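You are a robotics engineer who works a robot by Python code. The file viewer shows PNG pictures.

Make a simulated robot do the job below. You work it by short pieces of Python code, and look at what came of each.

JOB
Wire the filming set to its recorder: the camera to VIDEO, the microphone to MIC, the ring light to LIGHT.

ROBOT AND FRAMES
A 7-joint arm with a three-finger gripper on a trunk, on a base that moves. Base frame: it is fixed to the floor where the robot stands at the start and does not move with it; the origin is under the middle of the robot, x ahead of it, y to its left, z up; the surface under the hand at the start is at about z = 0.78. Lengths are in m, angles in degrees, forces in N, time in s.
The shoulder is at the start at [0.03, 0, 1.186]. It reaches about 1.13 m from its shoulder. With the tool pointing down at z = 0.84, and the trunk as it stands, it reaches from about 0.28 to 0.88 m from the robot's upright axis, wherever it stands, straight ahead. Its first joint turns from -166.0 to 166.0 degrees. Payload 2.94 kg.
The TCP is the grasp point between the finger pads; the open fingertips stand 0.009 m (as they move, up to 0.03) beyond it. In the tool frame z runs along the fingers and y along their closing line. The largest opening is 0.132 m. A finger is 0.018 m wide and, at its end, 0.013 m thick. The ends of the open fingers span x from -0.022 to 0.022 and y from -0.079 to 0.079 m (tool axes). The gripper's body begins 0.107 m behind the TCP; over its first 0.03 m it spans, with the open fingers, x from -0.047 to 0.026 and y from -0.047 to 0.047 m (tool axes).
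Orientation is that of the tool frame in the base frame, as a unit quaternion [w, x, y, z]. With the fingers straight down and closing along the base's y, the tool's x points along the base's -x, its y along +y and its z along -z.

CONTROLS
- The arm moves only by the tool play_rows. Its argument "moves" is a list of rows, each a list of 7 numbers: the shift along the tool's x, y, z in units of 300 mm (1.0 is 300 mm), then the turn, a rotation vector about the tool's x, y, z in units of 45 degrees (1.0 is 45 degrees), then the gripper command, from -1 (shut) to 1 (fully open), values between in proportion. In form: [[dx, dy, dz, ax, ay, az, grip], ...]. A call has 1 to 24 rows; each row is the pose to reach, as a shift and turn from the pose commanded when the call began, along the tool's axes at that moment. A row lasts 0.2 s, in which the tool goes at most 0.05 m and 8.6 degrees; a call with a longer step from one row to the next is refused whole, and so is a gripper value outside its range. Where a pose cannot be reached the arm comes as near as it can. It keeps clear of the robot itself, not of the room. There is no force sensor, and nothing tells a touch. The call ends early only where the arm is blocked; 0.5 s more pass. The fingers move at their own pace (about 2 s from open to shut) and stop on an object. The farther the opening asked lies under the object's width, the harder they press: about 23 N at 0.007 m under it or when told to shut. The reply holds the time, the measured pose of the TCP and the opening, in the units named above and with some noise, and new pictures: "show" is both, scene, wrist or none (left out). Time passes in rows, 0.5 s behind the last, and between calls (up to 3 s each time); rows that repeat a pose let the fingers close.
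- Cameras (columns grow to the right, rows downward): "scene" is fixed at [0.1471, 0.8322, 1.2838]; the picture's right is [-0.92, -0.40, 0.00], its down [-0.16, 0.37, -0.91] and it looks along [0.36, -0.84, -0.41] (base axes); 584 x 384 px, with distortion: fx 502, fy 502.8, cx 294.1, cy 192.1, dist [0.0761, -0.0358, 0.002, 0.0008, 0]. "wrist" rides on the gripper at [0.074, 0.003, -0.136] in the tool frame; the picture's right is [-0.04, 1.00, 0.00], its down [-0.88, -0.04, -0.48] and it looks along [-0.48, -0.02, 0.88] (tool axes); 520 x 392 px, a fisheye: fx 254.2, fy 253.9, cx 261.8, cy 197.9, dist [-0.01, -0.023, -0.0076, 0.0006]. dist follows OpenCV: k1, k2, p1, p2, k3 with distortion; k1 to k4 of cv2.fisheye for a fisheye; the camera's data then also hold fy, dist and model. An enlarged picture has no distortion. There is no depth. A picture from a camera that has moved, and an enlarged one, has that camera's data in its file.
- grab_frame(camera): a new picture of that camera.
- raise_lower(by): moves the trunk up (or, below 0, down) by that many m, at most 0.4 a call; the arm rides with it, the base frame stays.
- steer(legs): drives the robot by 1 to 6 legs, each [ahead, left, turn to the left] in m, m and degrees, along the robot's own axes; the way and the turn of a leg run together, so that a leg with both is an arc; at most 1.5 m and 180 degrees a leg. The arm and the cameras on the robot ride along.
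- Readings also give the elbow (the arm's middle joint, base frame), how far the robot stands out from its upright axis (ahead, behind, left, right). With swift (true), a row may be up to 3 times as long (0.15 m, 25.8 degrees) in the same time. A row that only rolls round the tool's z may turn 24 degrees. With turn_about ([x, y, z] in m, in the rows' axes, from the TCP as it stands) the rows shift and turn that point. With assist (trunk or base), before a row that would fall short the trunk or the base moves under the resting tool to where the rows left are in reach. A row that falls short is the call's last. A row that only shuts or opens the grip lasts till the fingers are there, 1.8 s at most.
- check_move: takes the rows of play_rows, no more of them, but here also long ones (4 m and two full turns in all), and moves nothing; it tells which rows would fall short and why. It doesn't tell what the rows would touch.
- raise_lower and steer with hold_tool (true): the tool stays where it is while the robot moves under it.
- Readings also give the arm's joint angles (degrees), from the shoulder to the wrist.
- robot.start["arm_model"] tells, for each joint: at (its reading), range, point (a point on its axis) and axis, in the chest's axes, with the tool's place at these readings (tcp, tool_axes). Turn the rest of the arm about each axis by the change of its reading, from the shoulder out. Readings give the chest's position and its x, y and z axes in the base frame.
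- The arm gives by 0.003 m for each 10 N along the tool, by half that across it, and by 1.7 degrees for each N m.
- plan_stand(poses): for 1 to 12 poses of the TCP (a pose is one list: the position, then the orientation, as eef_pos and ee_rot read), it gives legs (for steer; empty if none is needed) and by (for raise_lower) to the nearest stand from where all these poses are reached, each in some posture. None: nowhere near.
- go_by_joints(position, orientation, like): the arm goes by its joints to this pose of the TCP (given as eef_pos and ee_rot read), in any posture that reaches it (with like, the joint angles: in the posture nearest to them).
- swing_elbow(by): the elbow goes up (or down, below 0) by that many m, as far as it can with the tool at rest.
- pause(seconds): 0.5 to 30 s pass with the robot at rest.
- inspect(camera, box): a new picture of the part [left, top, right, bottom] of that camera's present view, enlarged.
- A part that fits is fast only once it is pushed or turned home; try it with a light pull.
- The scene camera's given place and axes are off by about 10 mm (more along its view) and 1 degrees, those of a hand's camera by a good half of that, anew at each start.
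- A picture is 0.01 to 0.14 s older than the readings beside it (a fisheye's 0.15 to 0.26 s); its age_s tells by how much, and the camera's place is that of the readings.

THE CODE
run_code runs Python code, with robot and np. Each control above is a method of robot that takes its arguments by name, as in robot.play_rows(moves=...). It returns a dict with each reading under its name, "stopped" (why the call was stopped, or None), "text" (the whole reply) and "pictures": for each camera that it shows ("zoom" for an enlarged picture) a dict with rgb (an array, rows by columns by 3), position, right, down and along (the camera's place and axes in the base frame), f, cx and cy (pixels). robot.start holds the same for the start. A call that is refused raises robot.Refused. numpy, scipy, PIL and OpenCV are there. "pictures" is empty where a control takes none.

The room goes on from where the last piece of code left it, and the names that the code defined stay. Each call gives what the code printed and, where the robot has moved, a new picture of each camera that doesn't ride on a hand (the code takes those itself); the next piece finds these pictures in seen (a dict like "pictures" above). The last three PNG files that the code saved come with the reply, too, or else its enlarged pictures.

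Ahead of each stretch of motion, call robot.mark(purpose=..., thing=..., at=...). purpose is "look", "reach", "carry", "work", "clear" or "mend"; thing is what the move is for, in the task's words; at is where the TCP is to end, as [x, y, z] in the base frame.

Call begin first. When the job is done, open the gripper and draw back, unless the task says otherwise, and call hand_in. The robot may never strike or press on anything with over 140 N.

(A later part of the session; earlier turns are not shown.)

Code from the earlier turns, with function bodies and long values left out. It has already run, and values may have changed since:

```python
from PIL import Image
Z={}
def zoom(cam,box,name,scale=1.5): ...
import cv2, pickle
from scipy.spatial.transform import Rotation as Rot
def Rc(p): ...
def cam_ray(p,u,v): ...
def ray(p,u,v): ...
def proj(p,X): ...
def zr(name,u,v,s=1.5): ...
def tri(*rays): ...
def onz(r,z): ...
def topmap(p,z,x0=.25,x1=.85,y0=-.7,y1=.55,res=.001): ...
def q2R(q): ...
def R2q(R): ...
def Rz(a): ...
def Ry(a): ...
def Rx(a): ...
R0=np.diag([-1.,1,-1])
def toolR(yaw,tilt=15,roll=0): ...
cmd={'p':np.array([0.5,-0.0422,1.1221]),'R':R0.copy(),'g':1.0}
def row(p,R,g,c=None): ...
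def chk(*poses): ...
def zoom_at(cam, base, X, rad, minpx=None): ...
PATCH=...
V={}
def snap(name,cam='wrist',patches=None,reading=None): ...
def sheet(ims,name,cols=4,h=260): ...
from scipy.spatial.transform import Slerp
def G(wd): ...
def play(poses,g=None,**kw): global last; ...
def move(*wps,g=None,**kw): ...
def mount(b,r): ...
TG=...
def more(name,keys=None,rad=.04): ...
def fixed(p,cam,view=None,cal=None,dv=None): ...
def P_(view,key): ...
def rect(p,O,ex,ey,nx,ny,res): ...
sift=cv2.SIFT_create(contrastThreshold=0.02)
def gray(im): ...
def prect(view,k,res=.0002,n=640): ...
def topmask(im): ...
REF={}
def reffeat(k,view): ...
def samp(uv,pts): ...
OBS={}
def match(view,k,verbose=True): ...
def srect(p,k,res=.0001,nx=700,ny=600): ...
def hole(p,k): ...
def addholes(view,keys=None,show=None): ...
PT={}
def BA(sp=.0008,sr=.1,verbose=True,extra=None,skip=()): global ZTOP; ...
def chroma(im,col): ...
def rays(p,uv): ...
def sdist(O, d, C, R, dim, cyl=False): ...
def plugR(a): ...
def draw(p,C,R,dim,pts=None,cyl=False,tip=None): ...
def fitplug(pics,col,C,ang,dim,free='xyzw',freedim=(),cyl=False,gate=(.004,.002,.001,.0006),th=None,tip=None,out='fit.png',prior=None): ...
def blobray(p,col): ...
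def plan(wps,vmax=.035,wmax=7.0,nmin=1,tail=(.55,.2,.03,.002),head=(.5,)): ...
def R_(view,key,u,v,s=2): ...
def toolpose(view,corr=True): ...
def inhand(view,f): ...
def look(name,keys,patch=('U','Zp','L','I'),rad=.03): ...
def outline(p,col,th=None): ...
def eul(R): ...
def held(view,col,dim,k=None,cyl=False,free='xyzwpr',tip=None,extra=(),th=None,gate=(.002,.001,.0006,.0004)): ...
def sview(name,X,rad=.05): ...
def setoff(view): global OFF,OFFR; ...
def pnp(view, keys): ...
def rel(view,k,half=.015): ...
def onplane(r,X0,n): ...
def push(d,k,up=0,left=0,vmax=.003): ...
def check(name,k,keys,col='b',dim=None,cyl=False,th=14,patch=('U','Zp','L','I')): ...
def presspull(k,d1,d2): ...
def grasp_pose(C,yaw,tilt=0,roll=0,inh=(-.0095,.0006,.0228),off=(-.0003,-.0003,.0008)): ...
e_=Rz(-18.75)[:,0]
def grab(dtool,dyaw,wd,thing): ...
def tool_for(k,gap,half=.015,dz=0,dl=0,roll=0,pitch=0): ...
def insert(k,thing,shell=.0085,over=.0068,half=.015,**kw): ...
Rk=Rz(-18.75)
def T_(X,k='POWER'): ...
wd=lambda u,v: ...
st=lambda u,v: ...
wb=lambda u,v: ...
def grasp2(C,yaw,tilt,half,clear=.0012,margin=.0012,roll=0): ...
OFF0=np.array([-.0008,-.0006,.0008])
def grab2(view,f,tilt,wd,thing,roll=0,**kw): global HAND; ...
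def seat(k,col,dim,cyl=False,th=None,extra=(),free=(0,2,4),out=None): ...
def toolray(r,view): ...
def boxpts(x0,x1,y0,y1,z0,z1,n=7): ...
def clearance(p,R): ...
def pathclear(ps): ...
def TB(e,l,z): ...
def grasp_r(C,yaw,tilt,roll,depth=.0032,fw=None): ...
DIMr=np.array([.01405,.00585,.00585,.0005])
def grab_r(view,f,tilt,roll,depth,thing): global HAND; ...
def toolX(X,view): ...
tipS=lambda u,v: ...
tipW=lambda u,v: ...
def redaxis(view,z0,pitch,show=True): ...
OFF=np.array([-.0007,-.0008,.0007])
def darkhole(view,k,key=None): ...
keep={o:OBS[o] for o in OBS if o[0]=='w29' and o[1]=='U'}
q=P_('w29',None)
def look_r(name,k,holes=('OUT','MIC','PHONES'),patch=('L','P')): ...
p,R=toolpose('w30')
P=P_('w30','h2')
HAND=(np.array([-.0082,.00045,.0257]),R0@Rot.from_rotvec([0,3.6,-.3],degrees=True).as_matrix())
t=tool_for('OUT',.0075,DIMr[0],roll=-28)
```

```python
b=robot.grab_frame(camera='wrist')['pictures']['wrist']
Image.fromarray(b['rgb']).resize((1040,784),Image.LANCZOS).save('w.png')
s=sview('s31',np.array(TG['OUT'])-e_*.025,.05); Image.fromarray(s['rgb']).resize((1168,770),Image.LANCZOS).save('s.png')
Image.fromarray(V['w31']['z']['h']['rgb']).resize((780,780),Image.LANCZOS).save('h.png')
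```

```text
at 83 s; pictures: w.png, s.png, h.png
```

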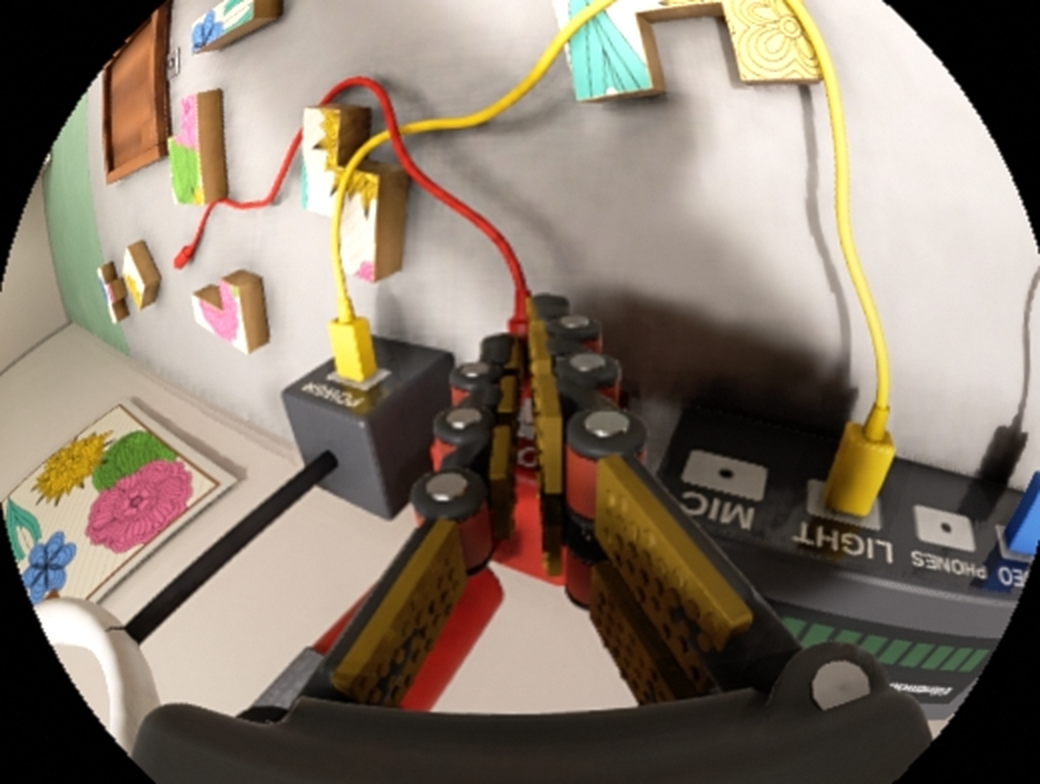

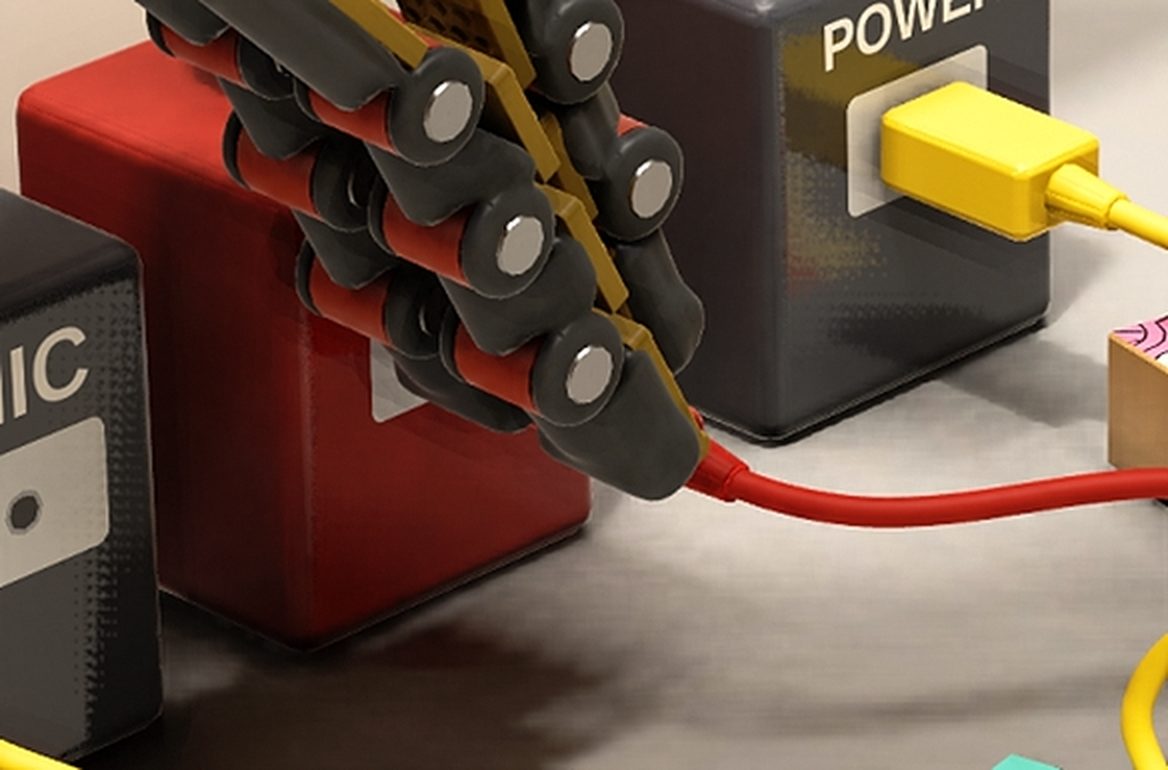

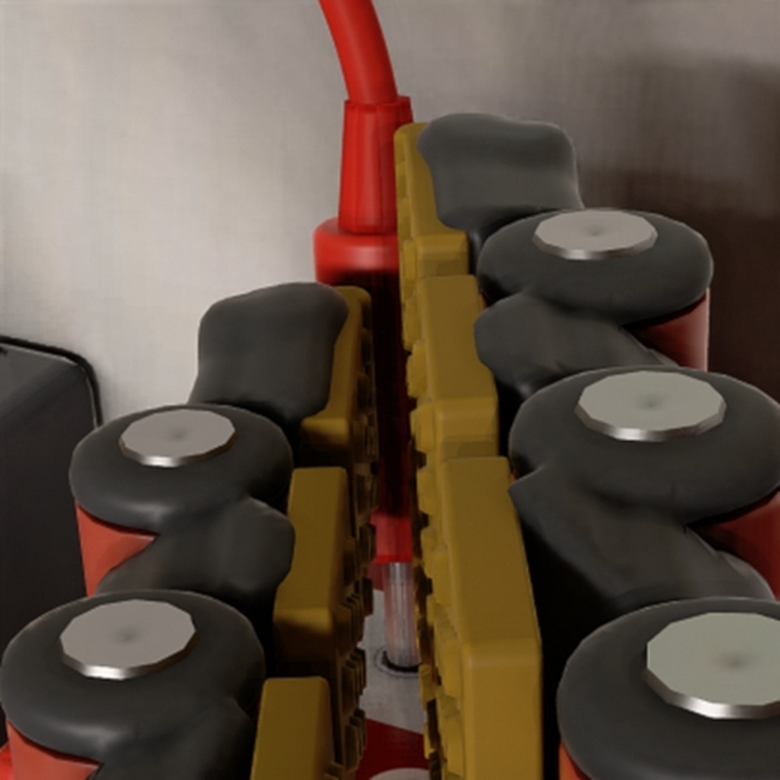

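```python
X,e=tri(R_('s31','f',738,484),R_('w31','h',378,92,1.5)); print('relief end',Rk.T@(X-TG['OUT']),e,toolX(X,'w31'))
print('hole in tool',toolX(np.array(TG['OUT']),'w31'))
d=np.array(TG['OUT'])-X; print(np.linalg.norm(d),np.degrees(np.arcsin(d[2]/np.linalg.norm(d))))
# length of relief from the earlier picture
n=np.array([np.sin(np.radians(3.6)),0,np.cos(np.radians(3.6))])
print('relief end when held',onplane(toolray(R_('w28','h',381,193,1.5),'w28'),np.array([-.008,0,.0257]),n))
X2,e=tri(R_('s31','f',738,484),R_('w31','h',378,92,1.5))
b=robot.grab_frame(camera='scene')['pictures']['scene']; print(b['age_s'])
zoom('scene',[255,185,300,225],'s',2);
```

```text
relief end [-0.049 -0.005 -0.008] [0.0001, 0.0001] [0.0214 0.0005 0.0333]
hole in tool [-0.0281  0.0008  0.027 ]
0.04989359076465134 9.231376045760063
relief end when held [0.0161 0.0004 0.0242]
0.072
at 83 s; pictures: s.png
```

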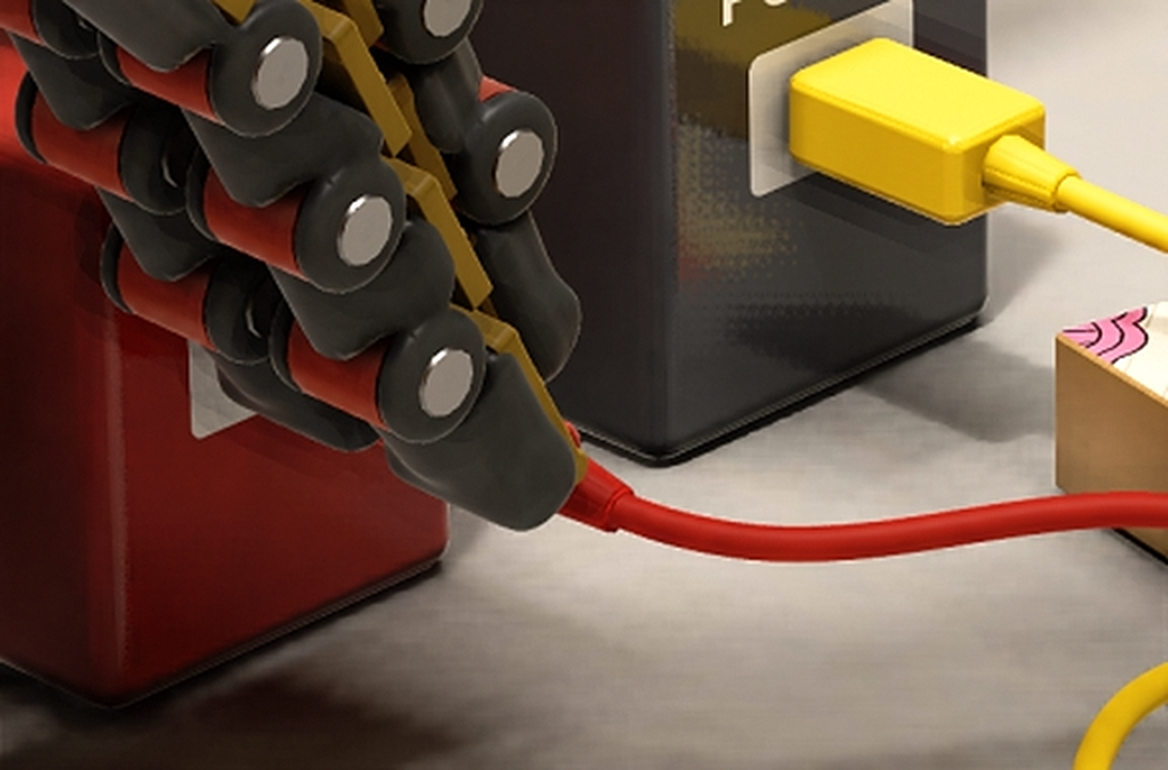

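```python
robot.mark(purpose='mend',thing='red microphone cable plug: grip anew at microphone OUT',at=list(cmd['p']-e_*.007+[0,0,-.008]))
r=play([(cmd['p'],cmd['R'])],g=G(.023))
v=look_r('w32','OUT',holes=('MIC','PHONES'))
Image.fromarray(v['z']['h']['rgb']).resize((780,780),Image.LANCZOS).save('h.png')
Image.fromarray(v['base']['rgb']).resize((1040,784),Image.LANCZOS).save('w.png')
s=sview('s32',np.array(TG['OUT'])-e_*.025,.05); Image.fromarray(s['rgb']).resize((1168,770),Image.LANCZOS).save('s.png')
```

```text
t 84.2 n 1 pos [0.6008, -0.0105, 0.8453] err mm [-3.2 -2.4  1.3] deg [0.05 0.05 0.06] w 0.0232 stopped None q [-10.8, 27.5, 49.0, 68.4, -34.1, 51.5, 53.8] chest 1.1881
MIC [ 83.8 112.6] [48 46]
PHONES [ 75.4 114.3] [49 47]
w32 dv [ 0.51 -1.82  0.15  0.01  0.01 -0.01] res mm {'PHONES': np.float64(0.05), 'L': np.float64(0.04), 'P': np.float64(0.06), 'MIC': np.float64(0.05)}
front vs socket (along,left,up) mm [-6.82 -0.67 -0.52] ang [  0.03   0.05 -28.13] visual-cmd [-1.29 -3.26  1.48]
[0.0075, 0.0025, 1.1881]
at 84 s; pictures: scene, h.png, w.png, s.png
```

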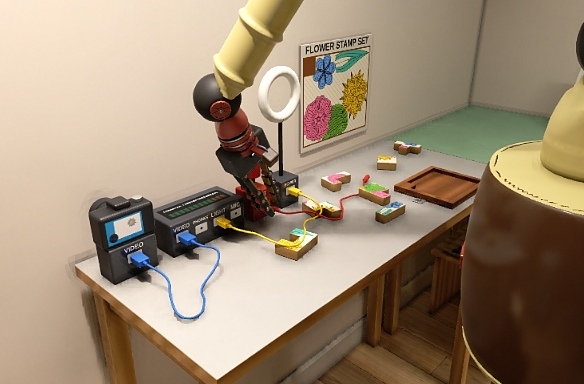

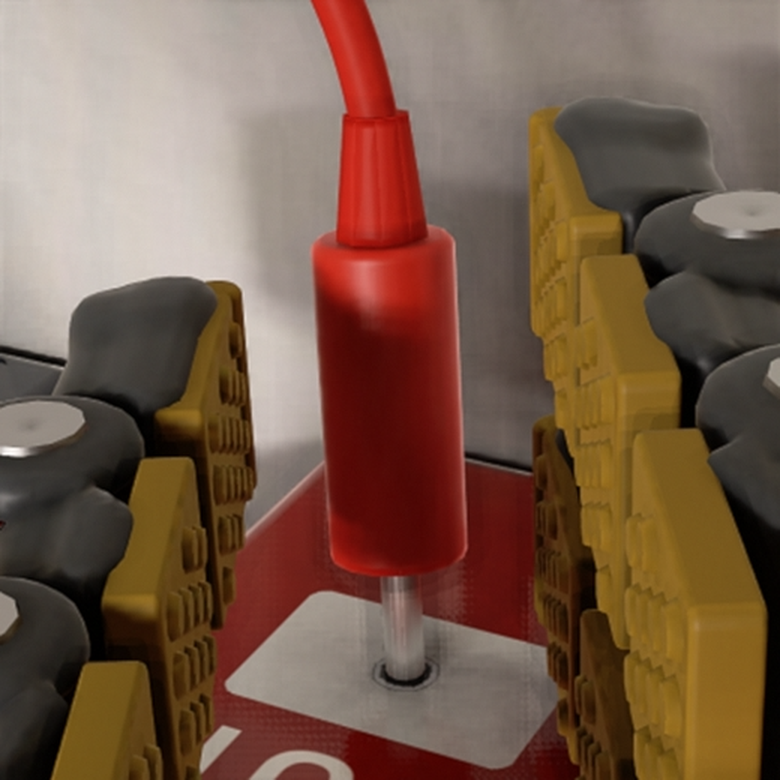

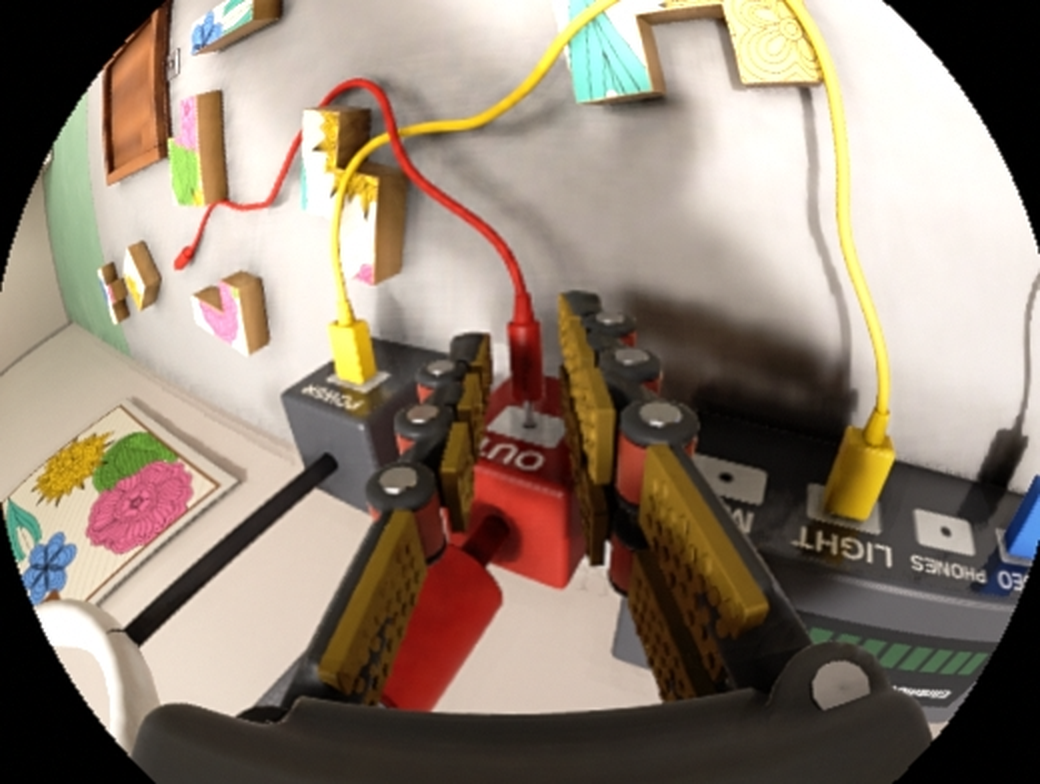

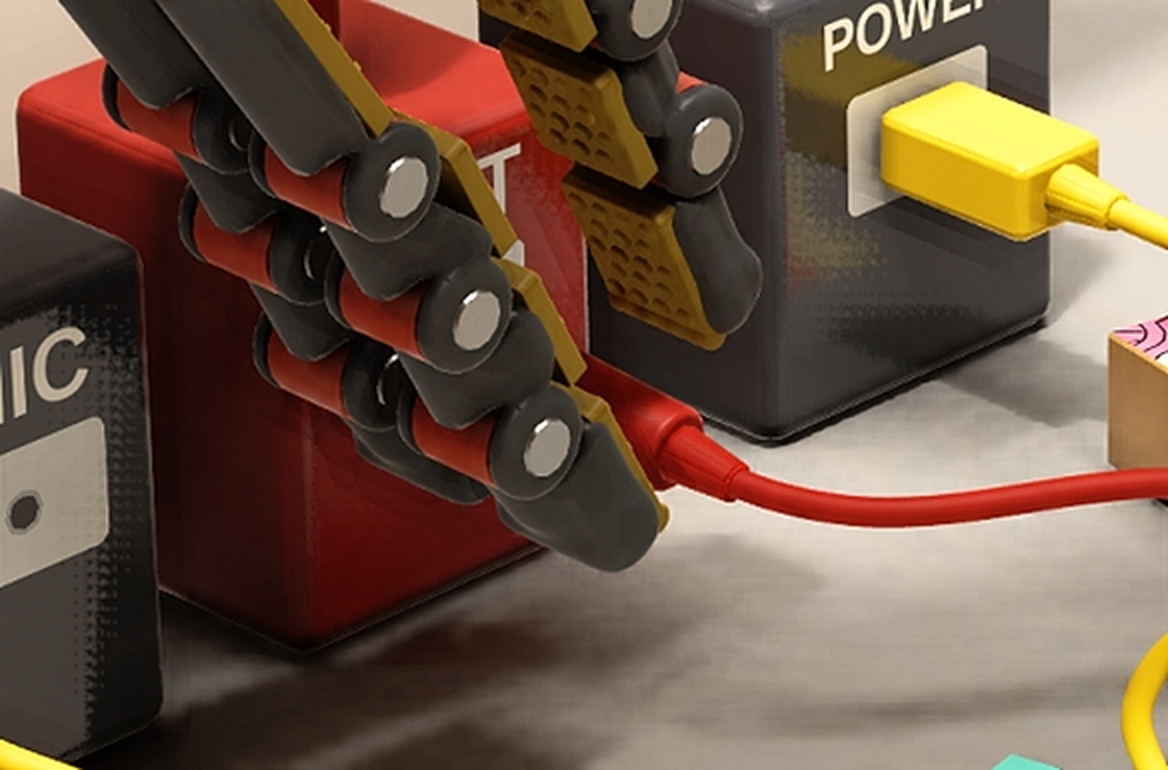

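```python
X,e=tri(R_('s32','f',738,484),R_('w32','h',377,106,1.5)); H=np.array(TG['OUT']); u=(H-X)/np.linalg.norm(H-X); print(Rk.T@(X-H),e,np.linalg.norm(H-X))
p,R=toolpose('w32'); y=-R[:,1]*-1; y=y-u*(y@u); y/=np.linalg.norm(y); Rp=np.c_[u,y,np.cross(u,y)]
C=X+u*.0243
f=fitplug([P_('w32','h')],'r',C,eul(Rp),DIMr,free='xy',cyl=True,tip=(.014,.00175,.00175),gate=(.001,.0006),th=25); print(f[0]-C)
HAND=(np.array([-.0098,.0005,.019]),R0@Rot.from_rotvec([0,4,0],degrees=True).as_matrix())
Rt=Rp@HAND[1].T; pt=C-Rt@HAND[0]; setoff('w32'); tgt=(pt-OFF,OFFR.T@Rt); print(tgt[0]-cmd['p'],clearance(*tgt))
robot.mark(purpose='mend',thing='red microphone cable plug: grip anew at microphone OUT',at=list(tgt[0]))
ps=plan([tgt],vmax=.006,wmax=4,tail=(.5,.1,.01))
r=play(ps+[ps[-1]],g=[cmd['g']]*len(ps)+[G(.003)])
v=look_r('w33','OUT',holes=('MIC','PHONES'))
p,R=toolpose('w33'); Image.fromarray(draw(P_('w33','h'),p+R@HAND[0],R@HAND[1],DIMr,cyl=True,tip=(.014,.00175,.00175))).save('a.png')
print('hole in tool',toolX(H,'w33'))
```

```text
[-0.049 -0.005 -0.008] [0.0001, 0.0001] 0.04993141910869097
C [ 0.604  -0.026   0.8195] ang [-12.98  -9.18 -28.6 ] dim mm [14.05  5.85  5.85  0.5 ] med res mm 0.042 [177]
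[ 0.0004 -0.0004  0.    ]
[-0.0104 -0.0032 -0.0117] [0.0999 0.0796 0.0225 0.1428]
t 86.5 n 7 pos [0.5918, -0.0133, 0.8344] err mm [-1.8 -2.   2.1] deg [-0.16  0.15  0.3 ] w 0.0118 stopped None q [-13.1, 20.4, 57.6, 72.6, -50.4, 42.7, 69.1] chest 1.1881
MIC [ 81.4 119.9] [49 46]
PHONES [ 68.8 121.2] [49 47]
w33 dv [ 1.29 -1.9   0.56 -0.05 -0.02 -0.05] res mm {'PHONES': np.float64(0.05), 'L': np.float64(0.08), 'P': np.float64(0.13), 'MIC': np.float64(0.06)}
front vs socket (along,left,up) mm [-10.7   -0.71  -1.3 ] ang [  6.06  -9.19 -28.83] visual-cmd [-0.56 -3.13  1.99]
[0.0071, 0.0027, 1.1881]
hole in tool [-0.0345  0.0003  0.0213]
at 87 s; pictures: scene, fit.png, h.png, a.png
```

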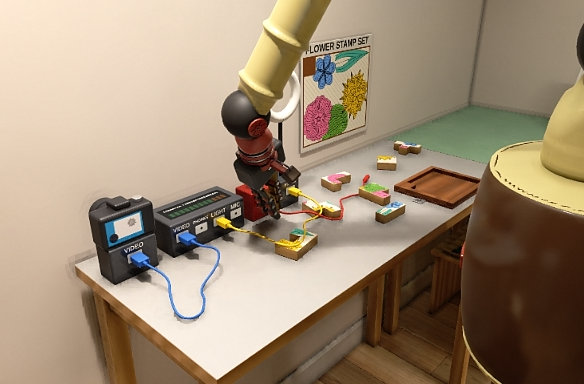

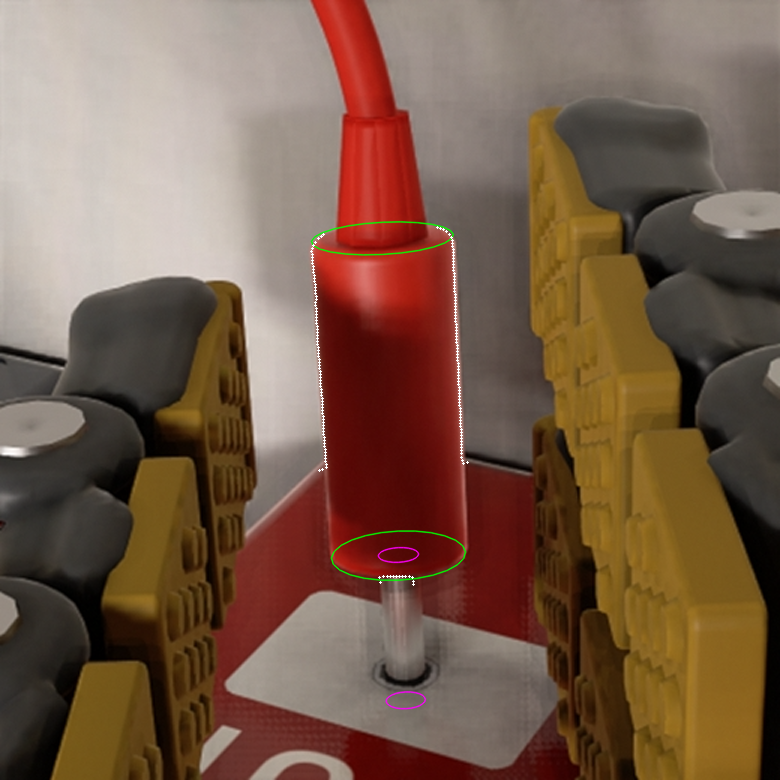

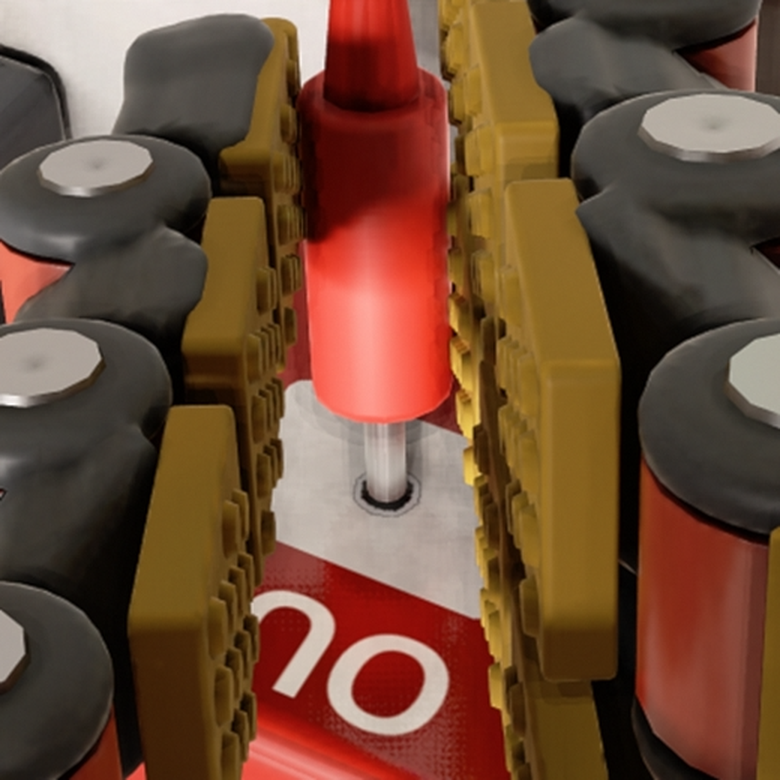

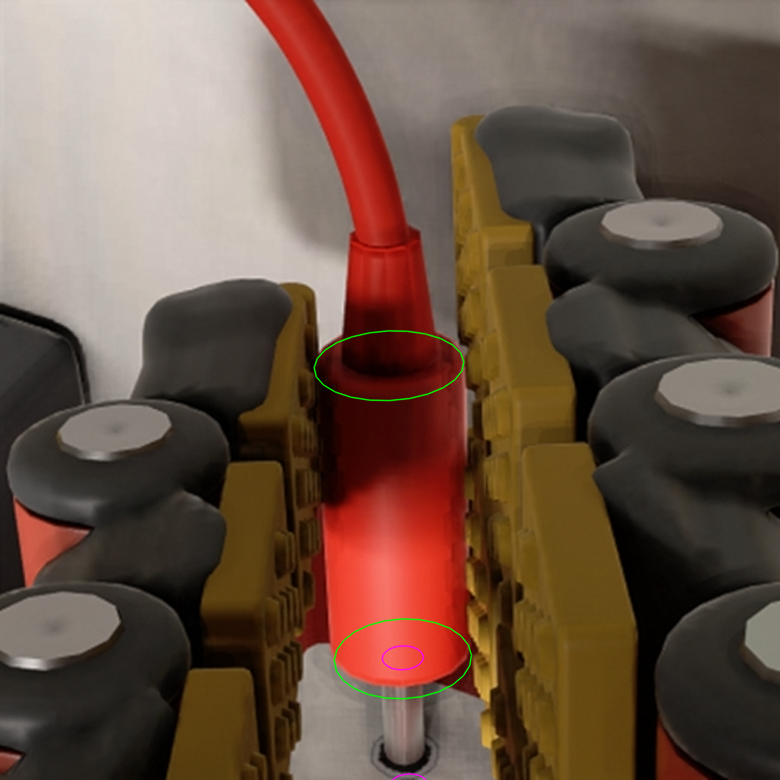

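```python
HAND=(np.array([-.0089,.0003,.0195]),R0@Rot.from_rotvec([0,4,-.2],degrees=True).as_matrix())
setoff('w33'); hl=toolX(H,'w33')
a=tool_for('OUT',.0116,DIMr[0],roll=-28)
print('hole drift',((a[0]+a[1]@hl)-(cmd['p']+cmd['R']@hl))*1000)
sl=Slerp([0,1],Rot.from_matrix([cmd['R'],a[1]])); h0=cmd['p']+cmd['R']@hl; h1=a[0]+a[1]@hl
ps=[]
for s_ in (.2,.55,.85,1.):
    R_s=sl(s_).as_matrix(); ps.append((h0+(h1-h0)*s_-R_s@hl,R_s))
L=.0116+.0055; s=np.cumsum([.6,1,1,1,1,1,.5,.1,.002]); s/=s[-1]
ps+=[(a[0]+e_*L*x,a[1]) for x in s]
robot.mark(purpose='work',thing='red microphone cable plug into microphone OUT',at=list(ps[-1][0]))
r=play(ps)
v=look_r('w34','OUT',holes=('MIC','PHONES'))
p,R=toolpose('w34'); Image.fromarray(draw(P_('w34','h'),p+R@HAND[0],R@HAND[1],DIMr,cyl=True,tip=(.014,.00175,.00175))).save('a.png')
```

```text
hole drift [ 0.0835  0.1247 -0.0962]
t 89.2 n 13 pos [0.6086, -0.0151, 0.8388] err mm [-5.2 -1.   0.4] deg [-0.03  0.56 -0.12] w 0.0118 stopped None q [-10.1, 29.1, 48.3, 67.4, -33.9, 51.3, 53.2] chest 1.1891
MIC [102.2 110.8] [49 48]
PHONES [ 94.5 111.8] [49 48]
w34 dv [ 1.03 -0.27  0.04  0.05  0.02  0.06] res mm {'PHONES': np.float64(0.05), 'L': np.float64(0.06), 'P': np.float64(0.09), 'MIC': np.float64(0.05)}
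front vs socket (along,left,up) mm [-0.04 -0.04 -0.31] ang [ -0.45   0.5  -27.85] visual-cmd [-5.58 -1.31  1.91]
[0.0029, 0.0031, 1.1891]
at 89 s; pictures: scene, h.png, a.png
```

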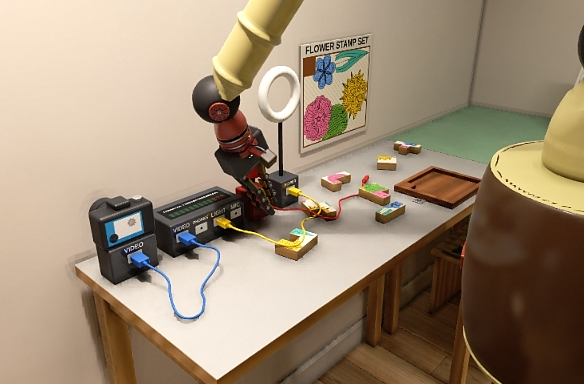

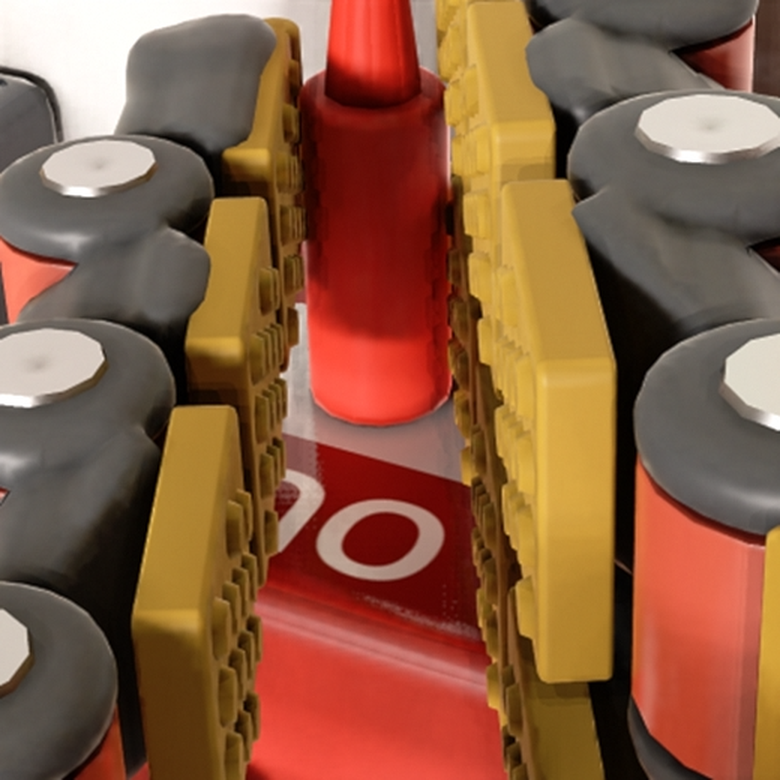

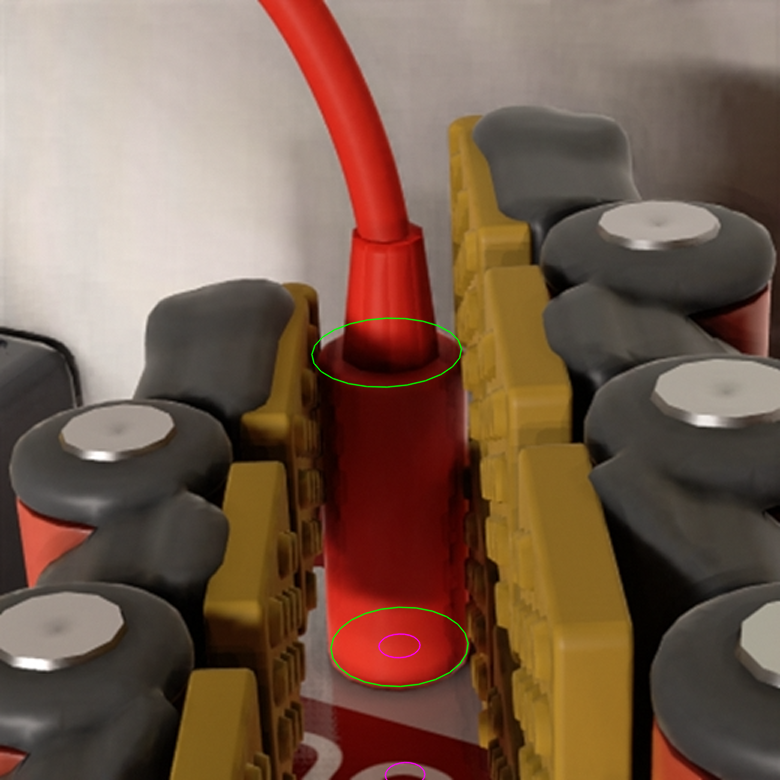

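```python
robot.mark(purpose='work',thing='red microphone cable plug: press home and light pull',at=list(cmd['p']-e_*.0075))
r=presspull('OUT',.0012,.0075)
v=look_r('w35','OUT',holes=('MIC','PHONES'))
s=sview('s35',[.48,-.30,.79],.04)
C=onz(blobray(s,'r'),.7897); print(C,T_(C))
zoom('scene',[270,150,410,260],'s',2)
b=fixed(V['s35']['base'],'scene')
Image.fromarray(topmap(fixed(Z['s'],'scene'),.79,x0=.33,x1=.68,y0=-.45,y1=.15,res=.0005)).save('m.png')
```

```text
t 91.0 n 8 pos [0.6083, -0.0149, 0.8387] err mm [ 1.6 -3.2  0.3] deg [-0.06 -0.39 -0.12] w 0.0118 stopped None q [-10.4, 28.1, 48.9, 68.2, -34.8, 50.5, 54.6] chest 1.1879
MIC [ 83.9 132. ] [50 48]
PHONES [ 61.3 134.3] [49 47]
w35 dv [ 2.32 -2.01  0.52 -0.02  0.17 -0.1 ] res mm {'PHONES': np.float64(0.04), 'L': np.float64(0.07), 'P': np.float64(0.14), 'MIC': np.float64(0.05)}
front vs socket (along,left,up) mm [-0.02 -0.02 -0.39] ang [ -0.32  -0.07 -27.76] visual-cmd [ 1.35 -3.73  1.61]
[0.007, 0.0012, 1.1879]
[ 0.485  -0.3287  0.7897] [-0.0402 -0.2376  0.0052]
at 91 s; pictures: scene, h.png, s.png, m.png
```

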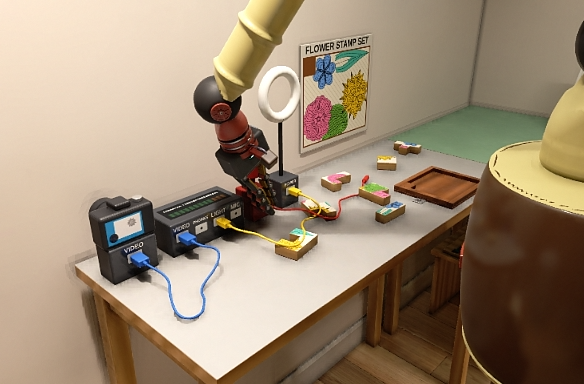

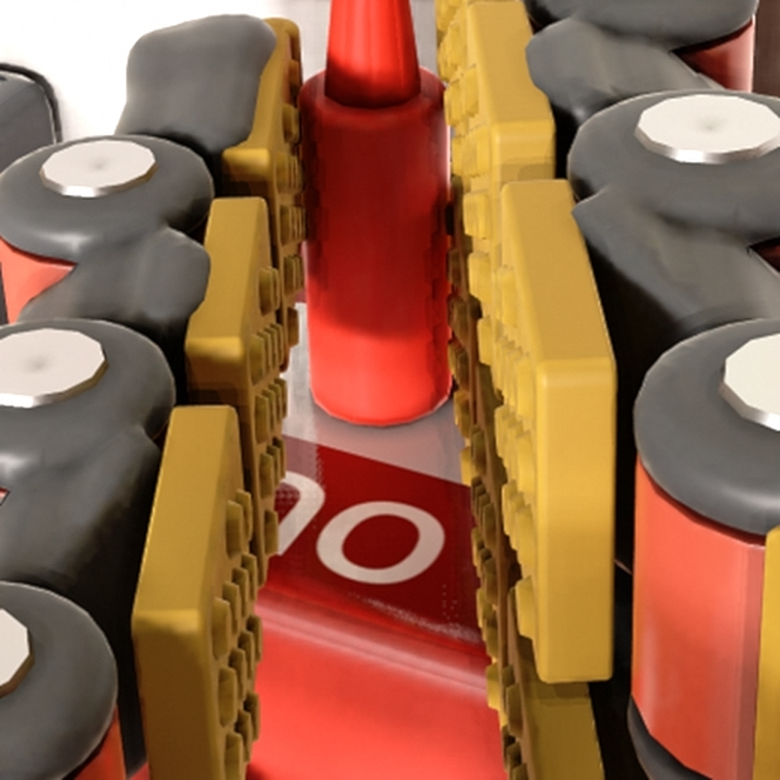

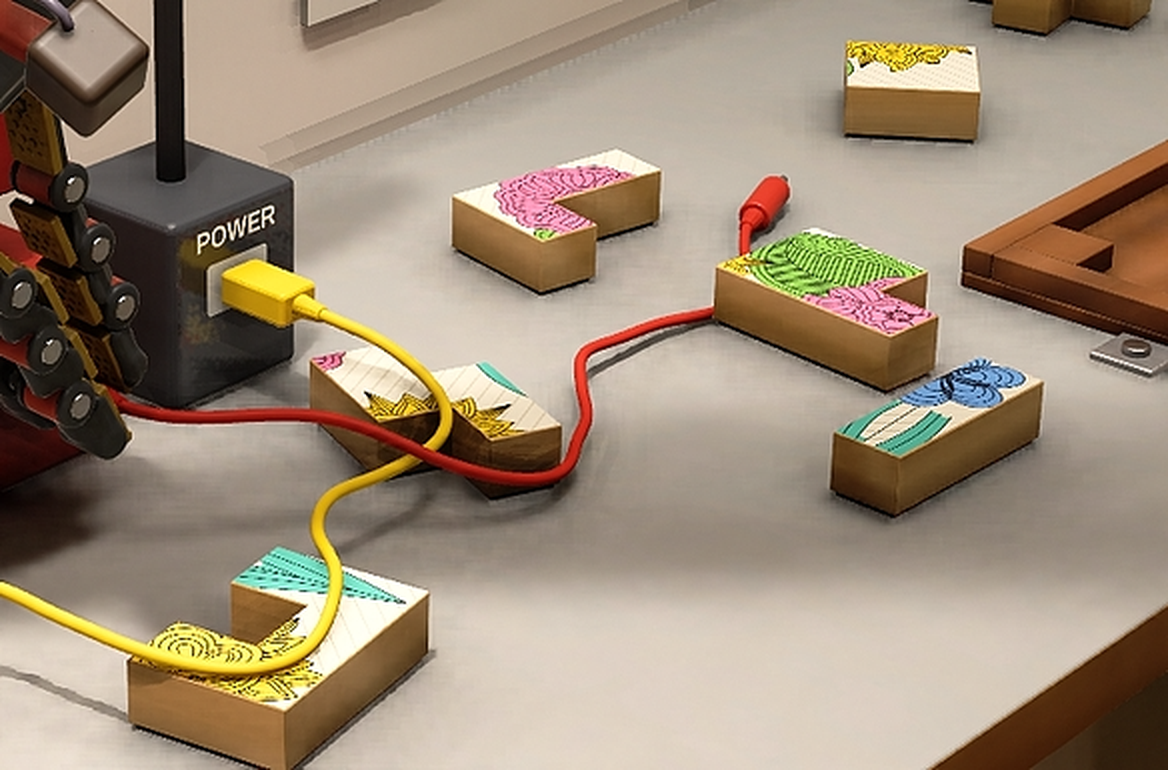

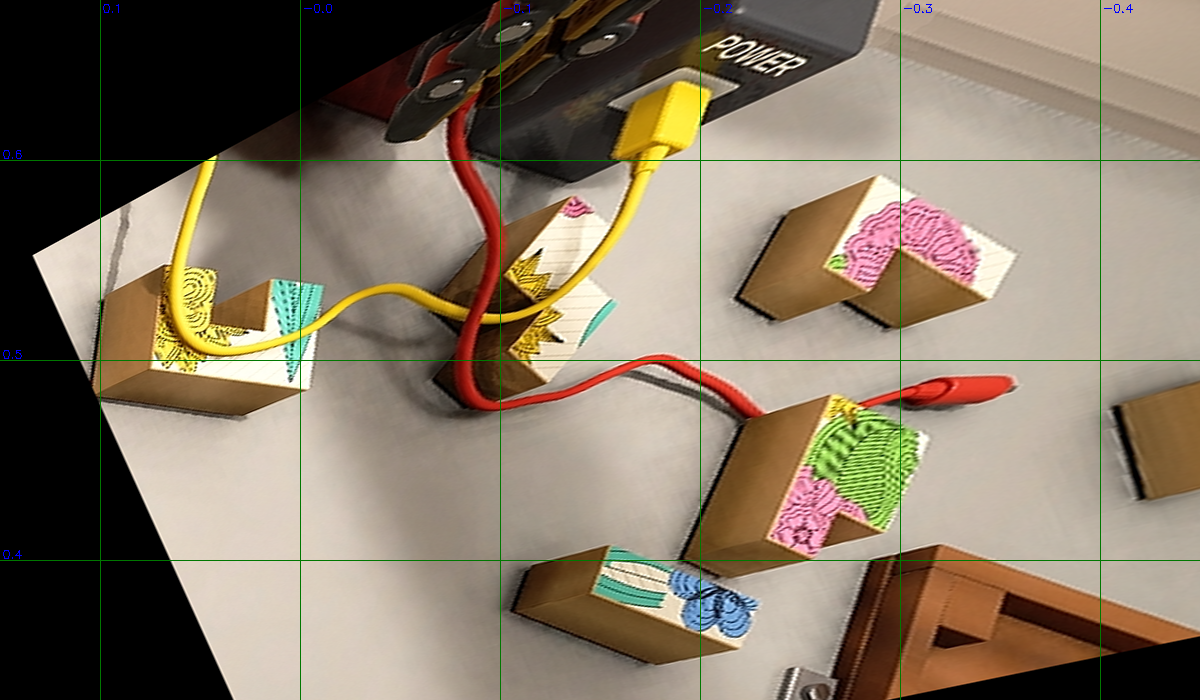

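```python
def moved(view,k):
    f=REF[k]; r0,_=rect(P_('w0',k),[PATCH[k][0],PATCH[k][1],ZTOP],[0,-1,0],[-1,0,0],640,640,.0002)
    r1,_=rect(P_(view,k),[PATCH[k][0],PATCH[k][1],ZTOP],[0,-1,0],[-1,0,0],640,640,.0002)
    k0,d0=sift.detectAndCompute(gray(r0),None); k1,d1=sift.detectAndCompute(gray(r1),None)
    ms=[m for m,n in cv2.BFMatcher().knnMatch(d0,d1,k=2) if m.distance<.85*n.distance]
    a=np.float32([k0[m.queryIdx].pt for m in ms]); b=np.float32([k1[m.trainIdx].pt for m in ms])
    A,inl=cv2.estimateAffinePartial2D(a,b,ransacReprojThreshold=3,maxIters=10000)
    c=A@[320,320,1]-320; print(k,'inl',inl.sum(),'shift mm (x,y)',(-c[::-1]*.2).round(1),'turn',round(-np.degrees(np.arctan2(A[1,0],A[0,0])),1),'scale',round(np.hypot(A[0,0],A[1,0]),3))
    return r0,r1
snap('s36','scene')
ims=[]
for k in ['U','Zp','L','P','I','Sq']:
    x=moved('s36',k)
    if k=='Zp': ims+=list(x)
sheet(ims,'a.png',cols=2,h=500)
TG['rB']=list(C); more('w35',['rB'],.03)
rB=fitplug([P_('s35','f'),P_('w35','rB')],'r',C,[-83,0,0],DIMr,free='xyzw',cyl=True,tip=(.014,.00175,.00175))
```

```text
U inl 70 shift mm (x,y) [ 0.  -0.1] turn 0.1 scale 1.002
Zp inl 71 shift mm (x,y) [12.7 11.7] turn -19.8 scale 0.999
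L inl 73 shift mm (x,y) [-0.   0.1] turn -0.1 scale 0.999
P inl 127 shift mm (x,y) [-0.  0.] turn -0.0 scale 1.0
I inl 71 shift mm (x,y) [ 0.1 -0.3] turn 0.1 scale 0.999
Sq inl 37 shift mm (x,y) [-0.1  0.2] turn 0.1 scale 1.002
C [ 0.4849 -0.3288  0.7897] ang [-88.44   0.     0.  ] dim mm [14.05  5.85  5.85  0.5 ] med res mm 0.027 [93, 121]
at 91 s; pictures: a.png, fit.png
```

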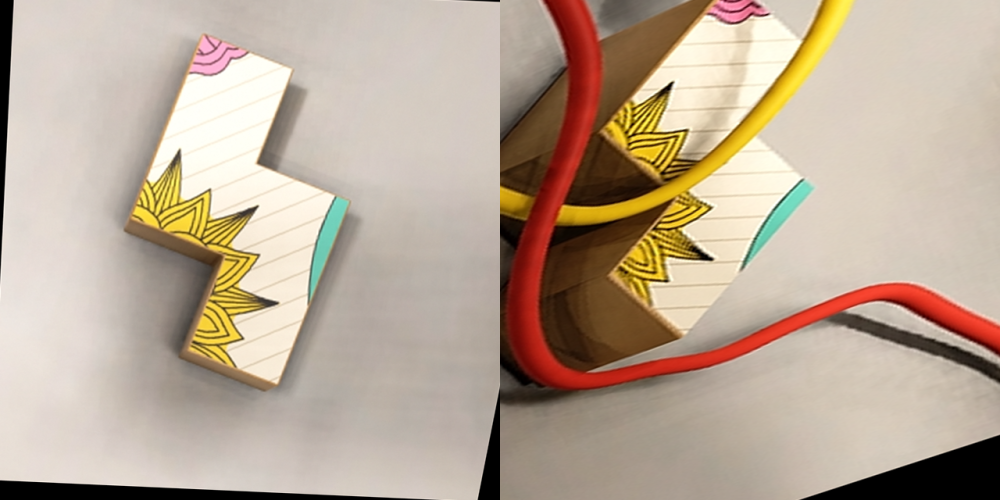

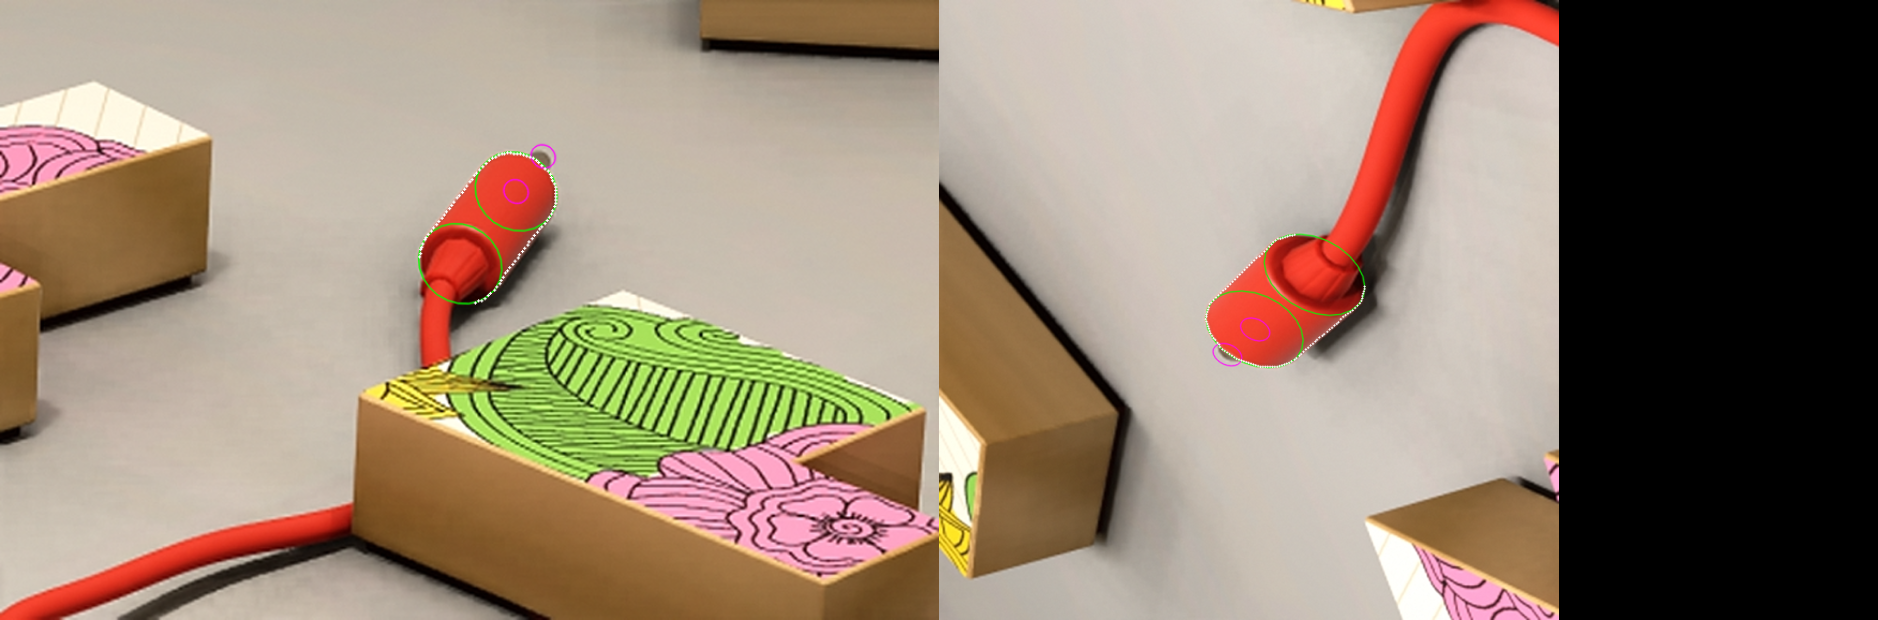

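```python
def grasp_r2(C,yaw,tilt=2,inh=(-.0100,.0005,.0219)):
    R=toolR(yaw,tilt,0); return np.array(C)-R@np.array(inh),R
gp=grasp_r2(rB[0],rB[1][0]); hov=(gp[0]-OFF0+[0,0,.04],gp[1])
wps=[(cmd['p']-e_*.016-cmd['R'][:,2]*.028,cmd['R']),([.525,-.05,.91],toolR(-36,4,-16)),([.485,-.2,.91],toolR(-72,2,-3)),([.484,-.305,.882],toolR(-87,2,0)),hov]
ps=plan(wps,vmax=.034); pathclear(ps); print(robot.check_move(moves=[row(p,R,0) for p,R in ps[:24]])['text'])
robot.mark(purpose='clear',thing='red microphone cable plug in microphone OUT',at=list(wps[0][0]))
r=play([(cmd['p']+e_*.0012,cmd['R'])],g=G(.025))
robot.mark(purpose='reach',thing='red microphone cable, other plug',at=list(gp[0]))
ps=plan(wps,vmax=.034)
r=play(ps,g=[G(.025)]*5+[G(.021)]*(len(ps)-5))
TG['rB']=list(rB[0])
v=look('w37',['rB'],patch=('L','P','I','Sq')); pnp('w37',None)
Image.fromarray(v['base']['rgb']).resize((1040,784),Image.LANCZOS).save('w.png')
p,R=toolpose('w37'); print(p-cmd['p'],Rot.from_matrix(R@cmd['R'].T).as_rotvec(degrees=True))
f=fitplug([P_('w37','rB')],'r',rB[0],rB[1],DIMr,free='xyzw',cyl=True,out=None)
f=fitplug([P_('w37','rB'),P_('s35','f'),P_('w35','rB')],'r',rB[0],rB[1],DIMr,free='xyzwp',cyl=True,out=None)
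f=fitplug([P_('w37','rB')],'r',f[0],f[1],DIMr,free='xyw',cyl=True,tip=(.014,.00175,.00175))
zoom('scene',[205,165,345,255],'s',2);
```

```text
min clearance mm ring,pole,mic,wall [ 50.  71.  19. 119.] at [ 8  7  0 17] of 18
every row is in reach
t 92.0 n 1 pos [0.6057, -0.0129, 0.8397] err mm [-2.1 -0.8  1.3] deg [-0.15 -0.21  0.07] w 0.0248 stopped None q [-10.5, 28.1, 49.0, 68.2, -34.7, 50.5, 54.5] chest 1.1893
t 96.8 n 18 pos [0.483, -0.3196, 0.8511] err mm [-1.9 -2.1  0.7] deg [-0.03 -0.05  0.06] w 0.0209 stopped None q [34.5, 16.2, 52.2, 78.9, -3.0, 31.3, 56.5] chest 1.1889
w37 dv [ 0.75 -1.17 -1.11 -0.01  0.   -0.04] res mm {'L': np.float64(0.03), 'Sq': np.float64(0.02), 'P': np.float64(0.02)}
[-0.0015 -0.002   0.0015] [ 0.0795  0.0019 -0.0151]
C [ 0.4848 -0.3287  0.7896] ang [-88.49   0.     0.  ] dim mm [14.05  5.85  5.85  0.5 ] med res mm 0.016 [283]
C [ 0.4849 -0.3286  0.7897] ang [-88.44  -0.24   0.  ] dim mm [14.05  5.85  5.85  0.5 ] med res mm 0.036 [283, 94, 121]
C [ 0.4848 -0.3286  0.7897] ang [-88.49  -0.24   0.  ] dim mm [14.05  5.85  5.85  0.5 ] med res mm 0.015 [283]
at 97 s; pictures: scene, w.png, fit.png, s.png
```

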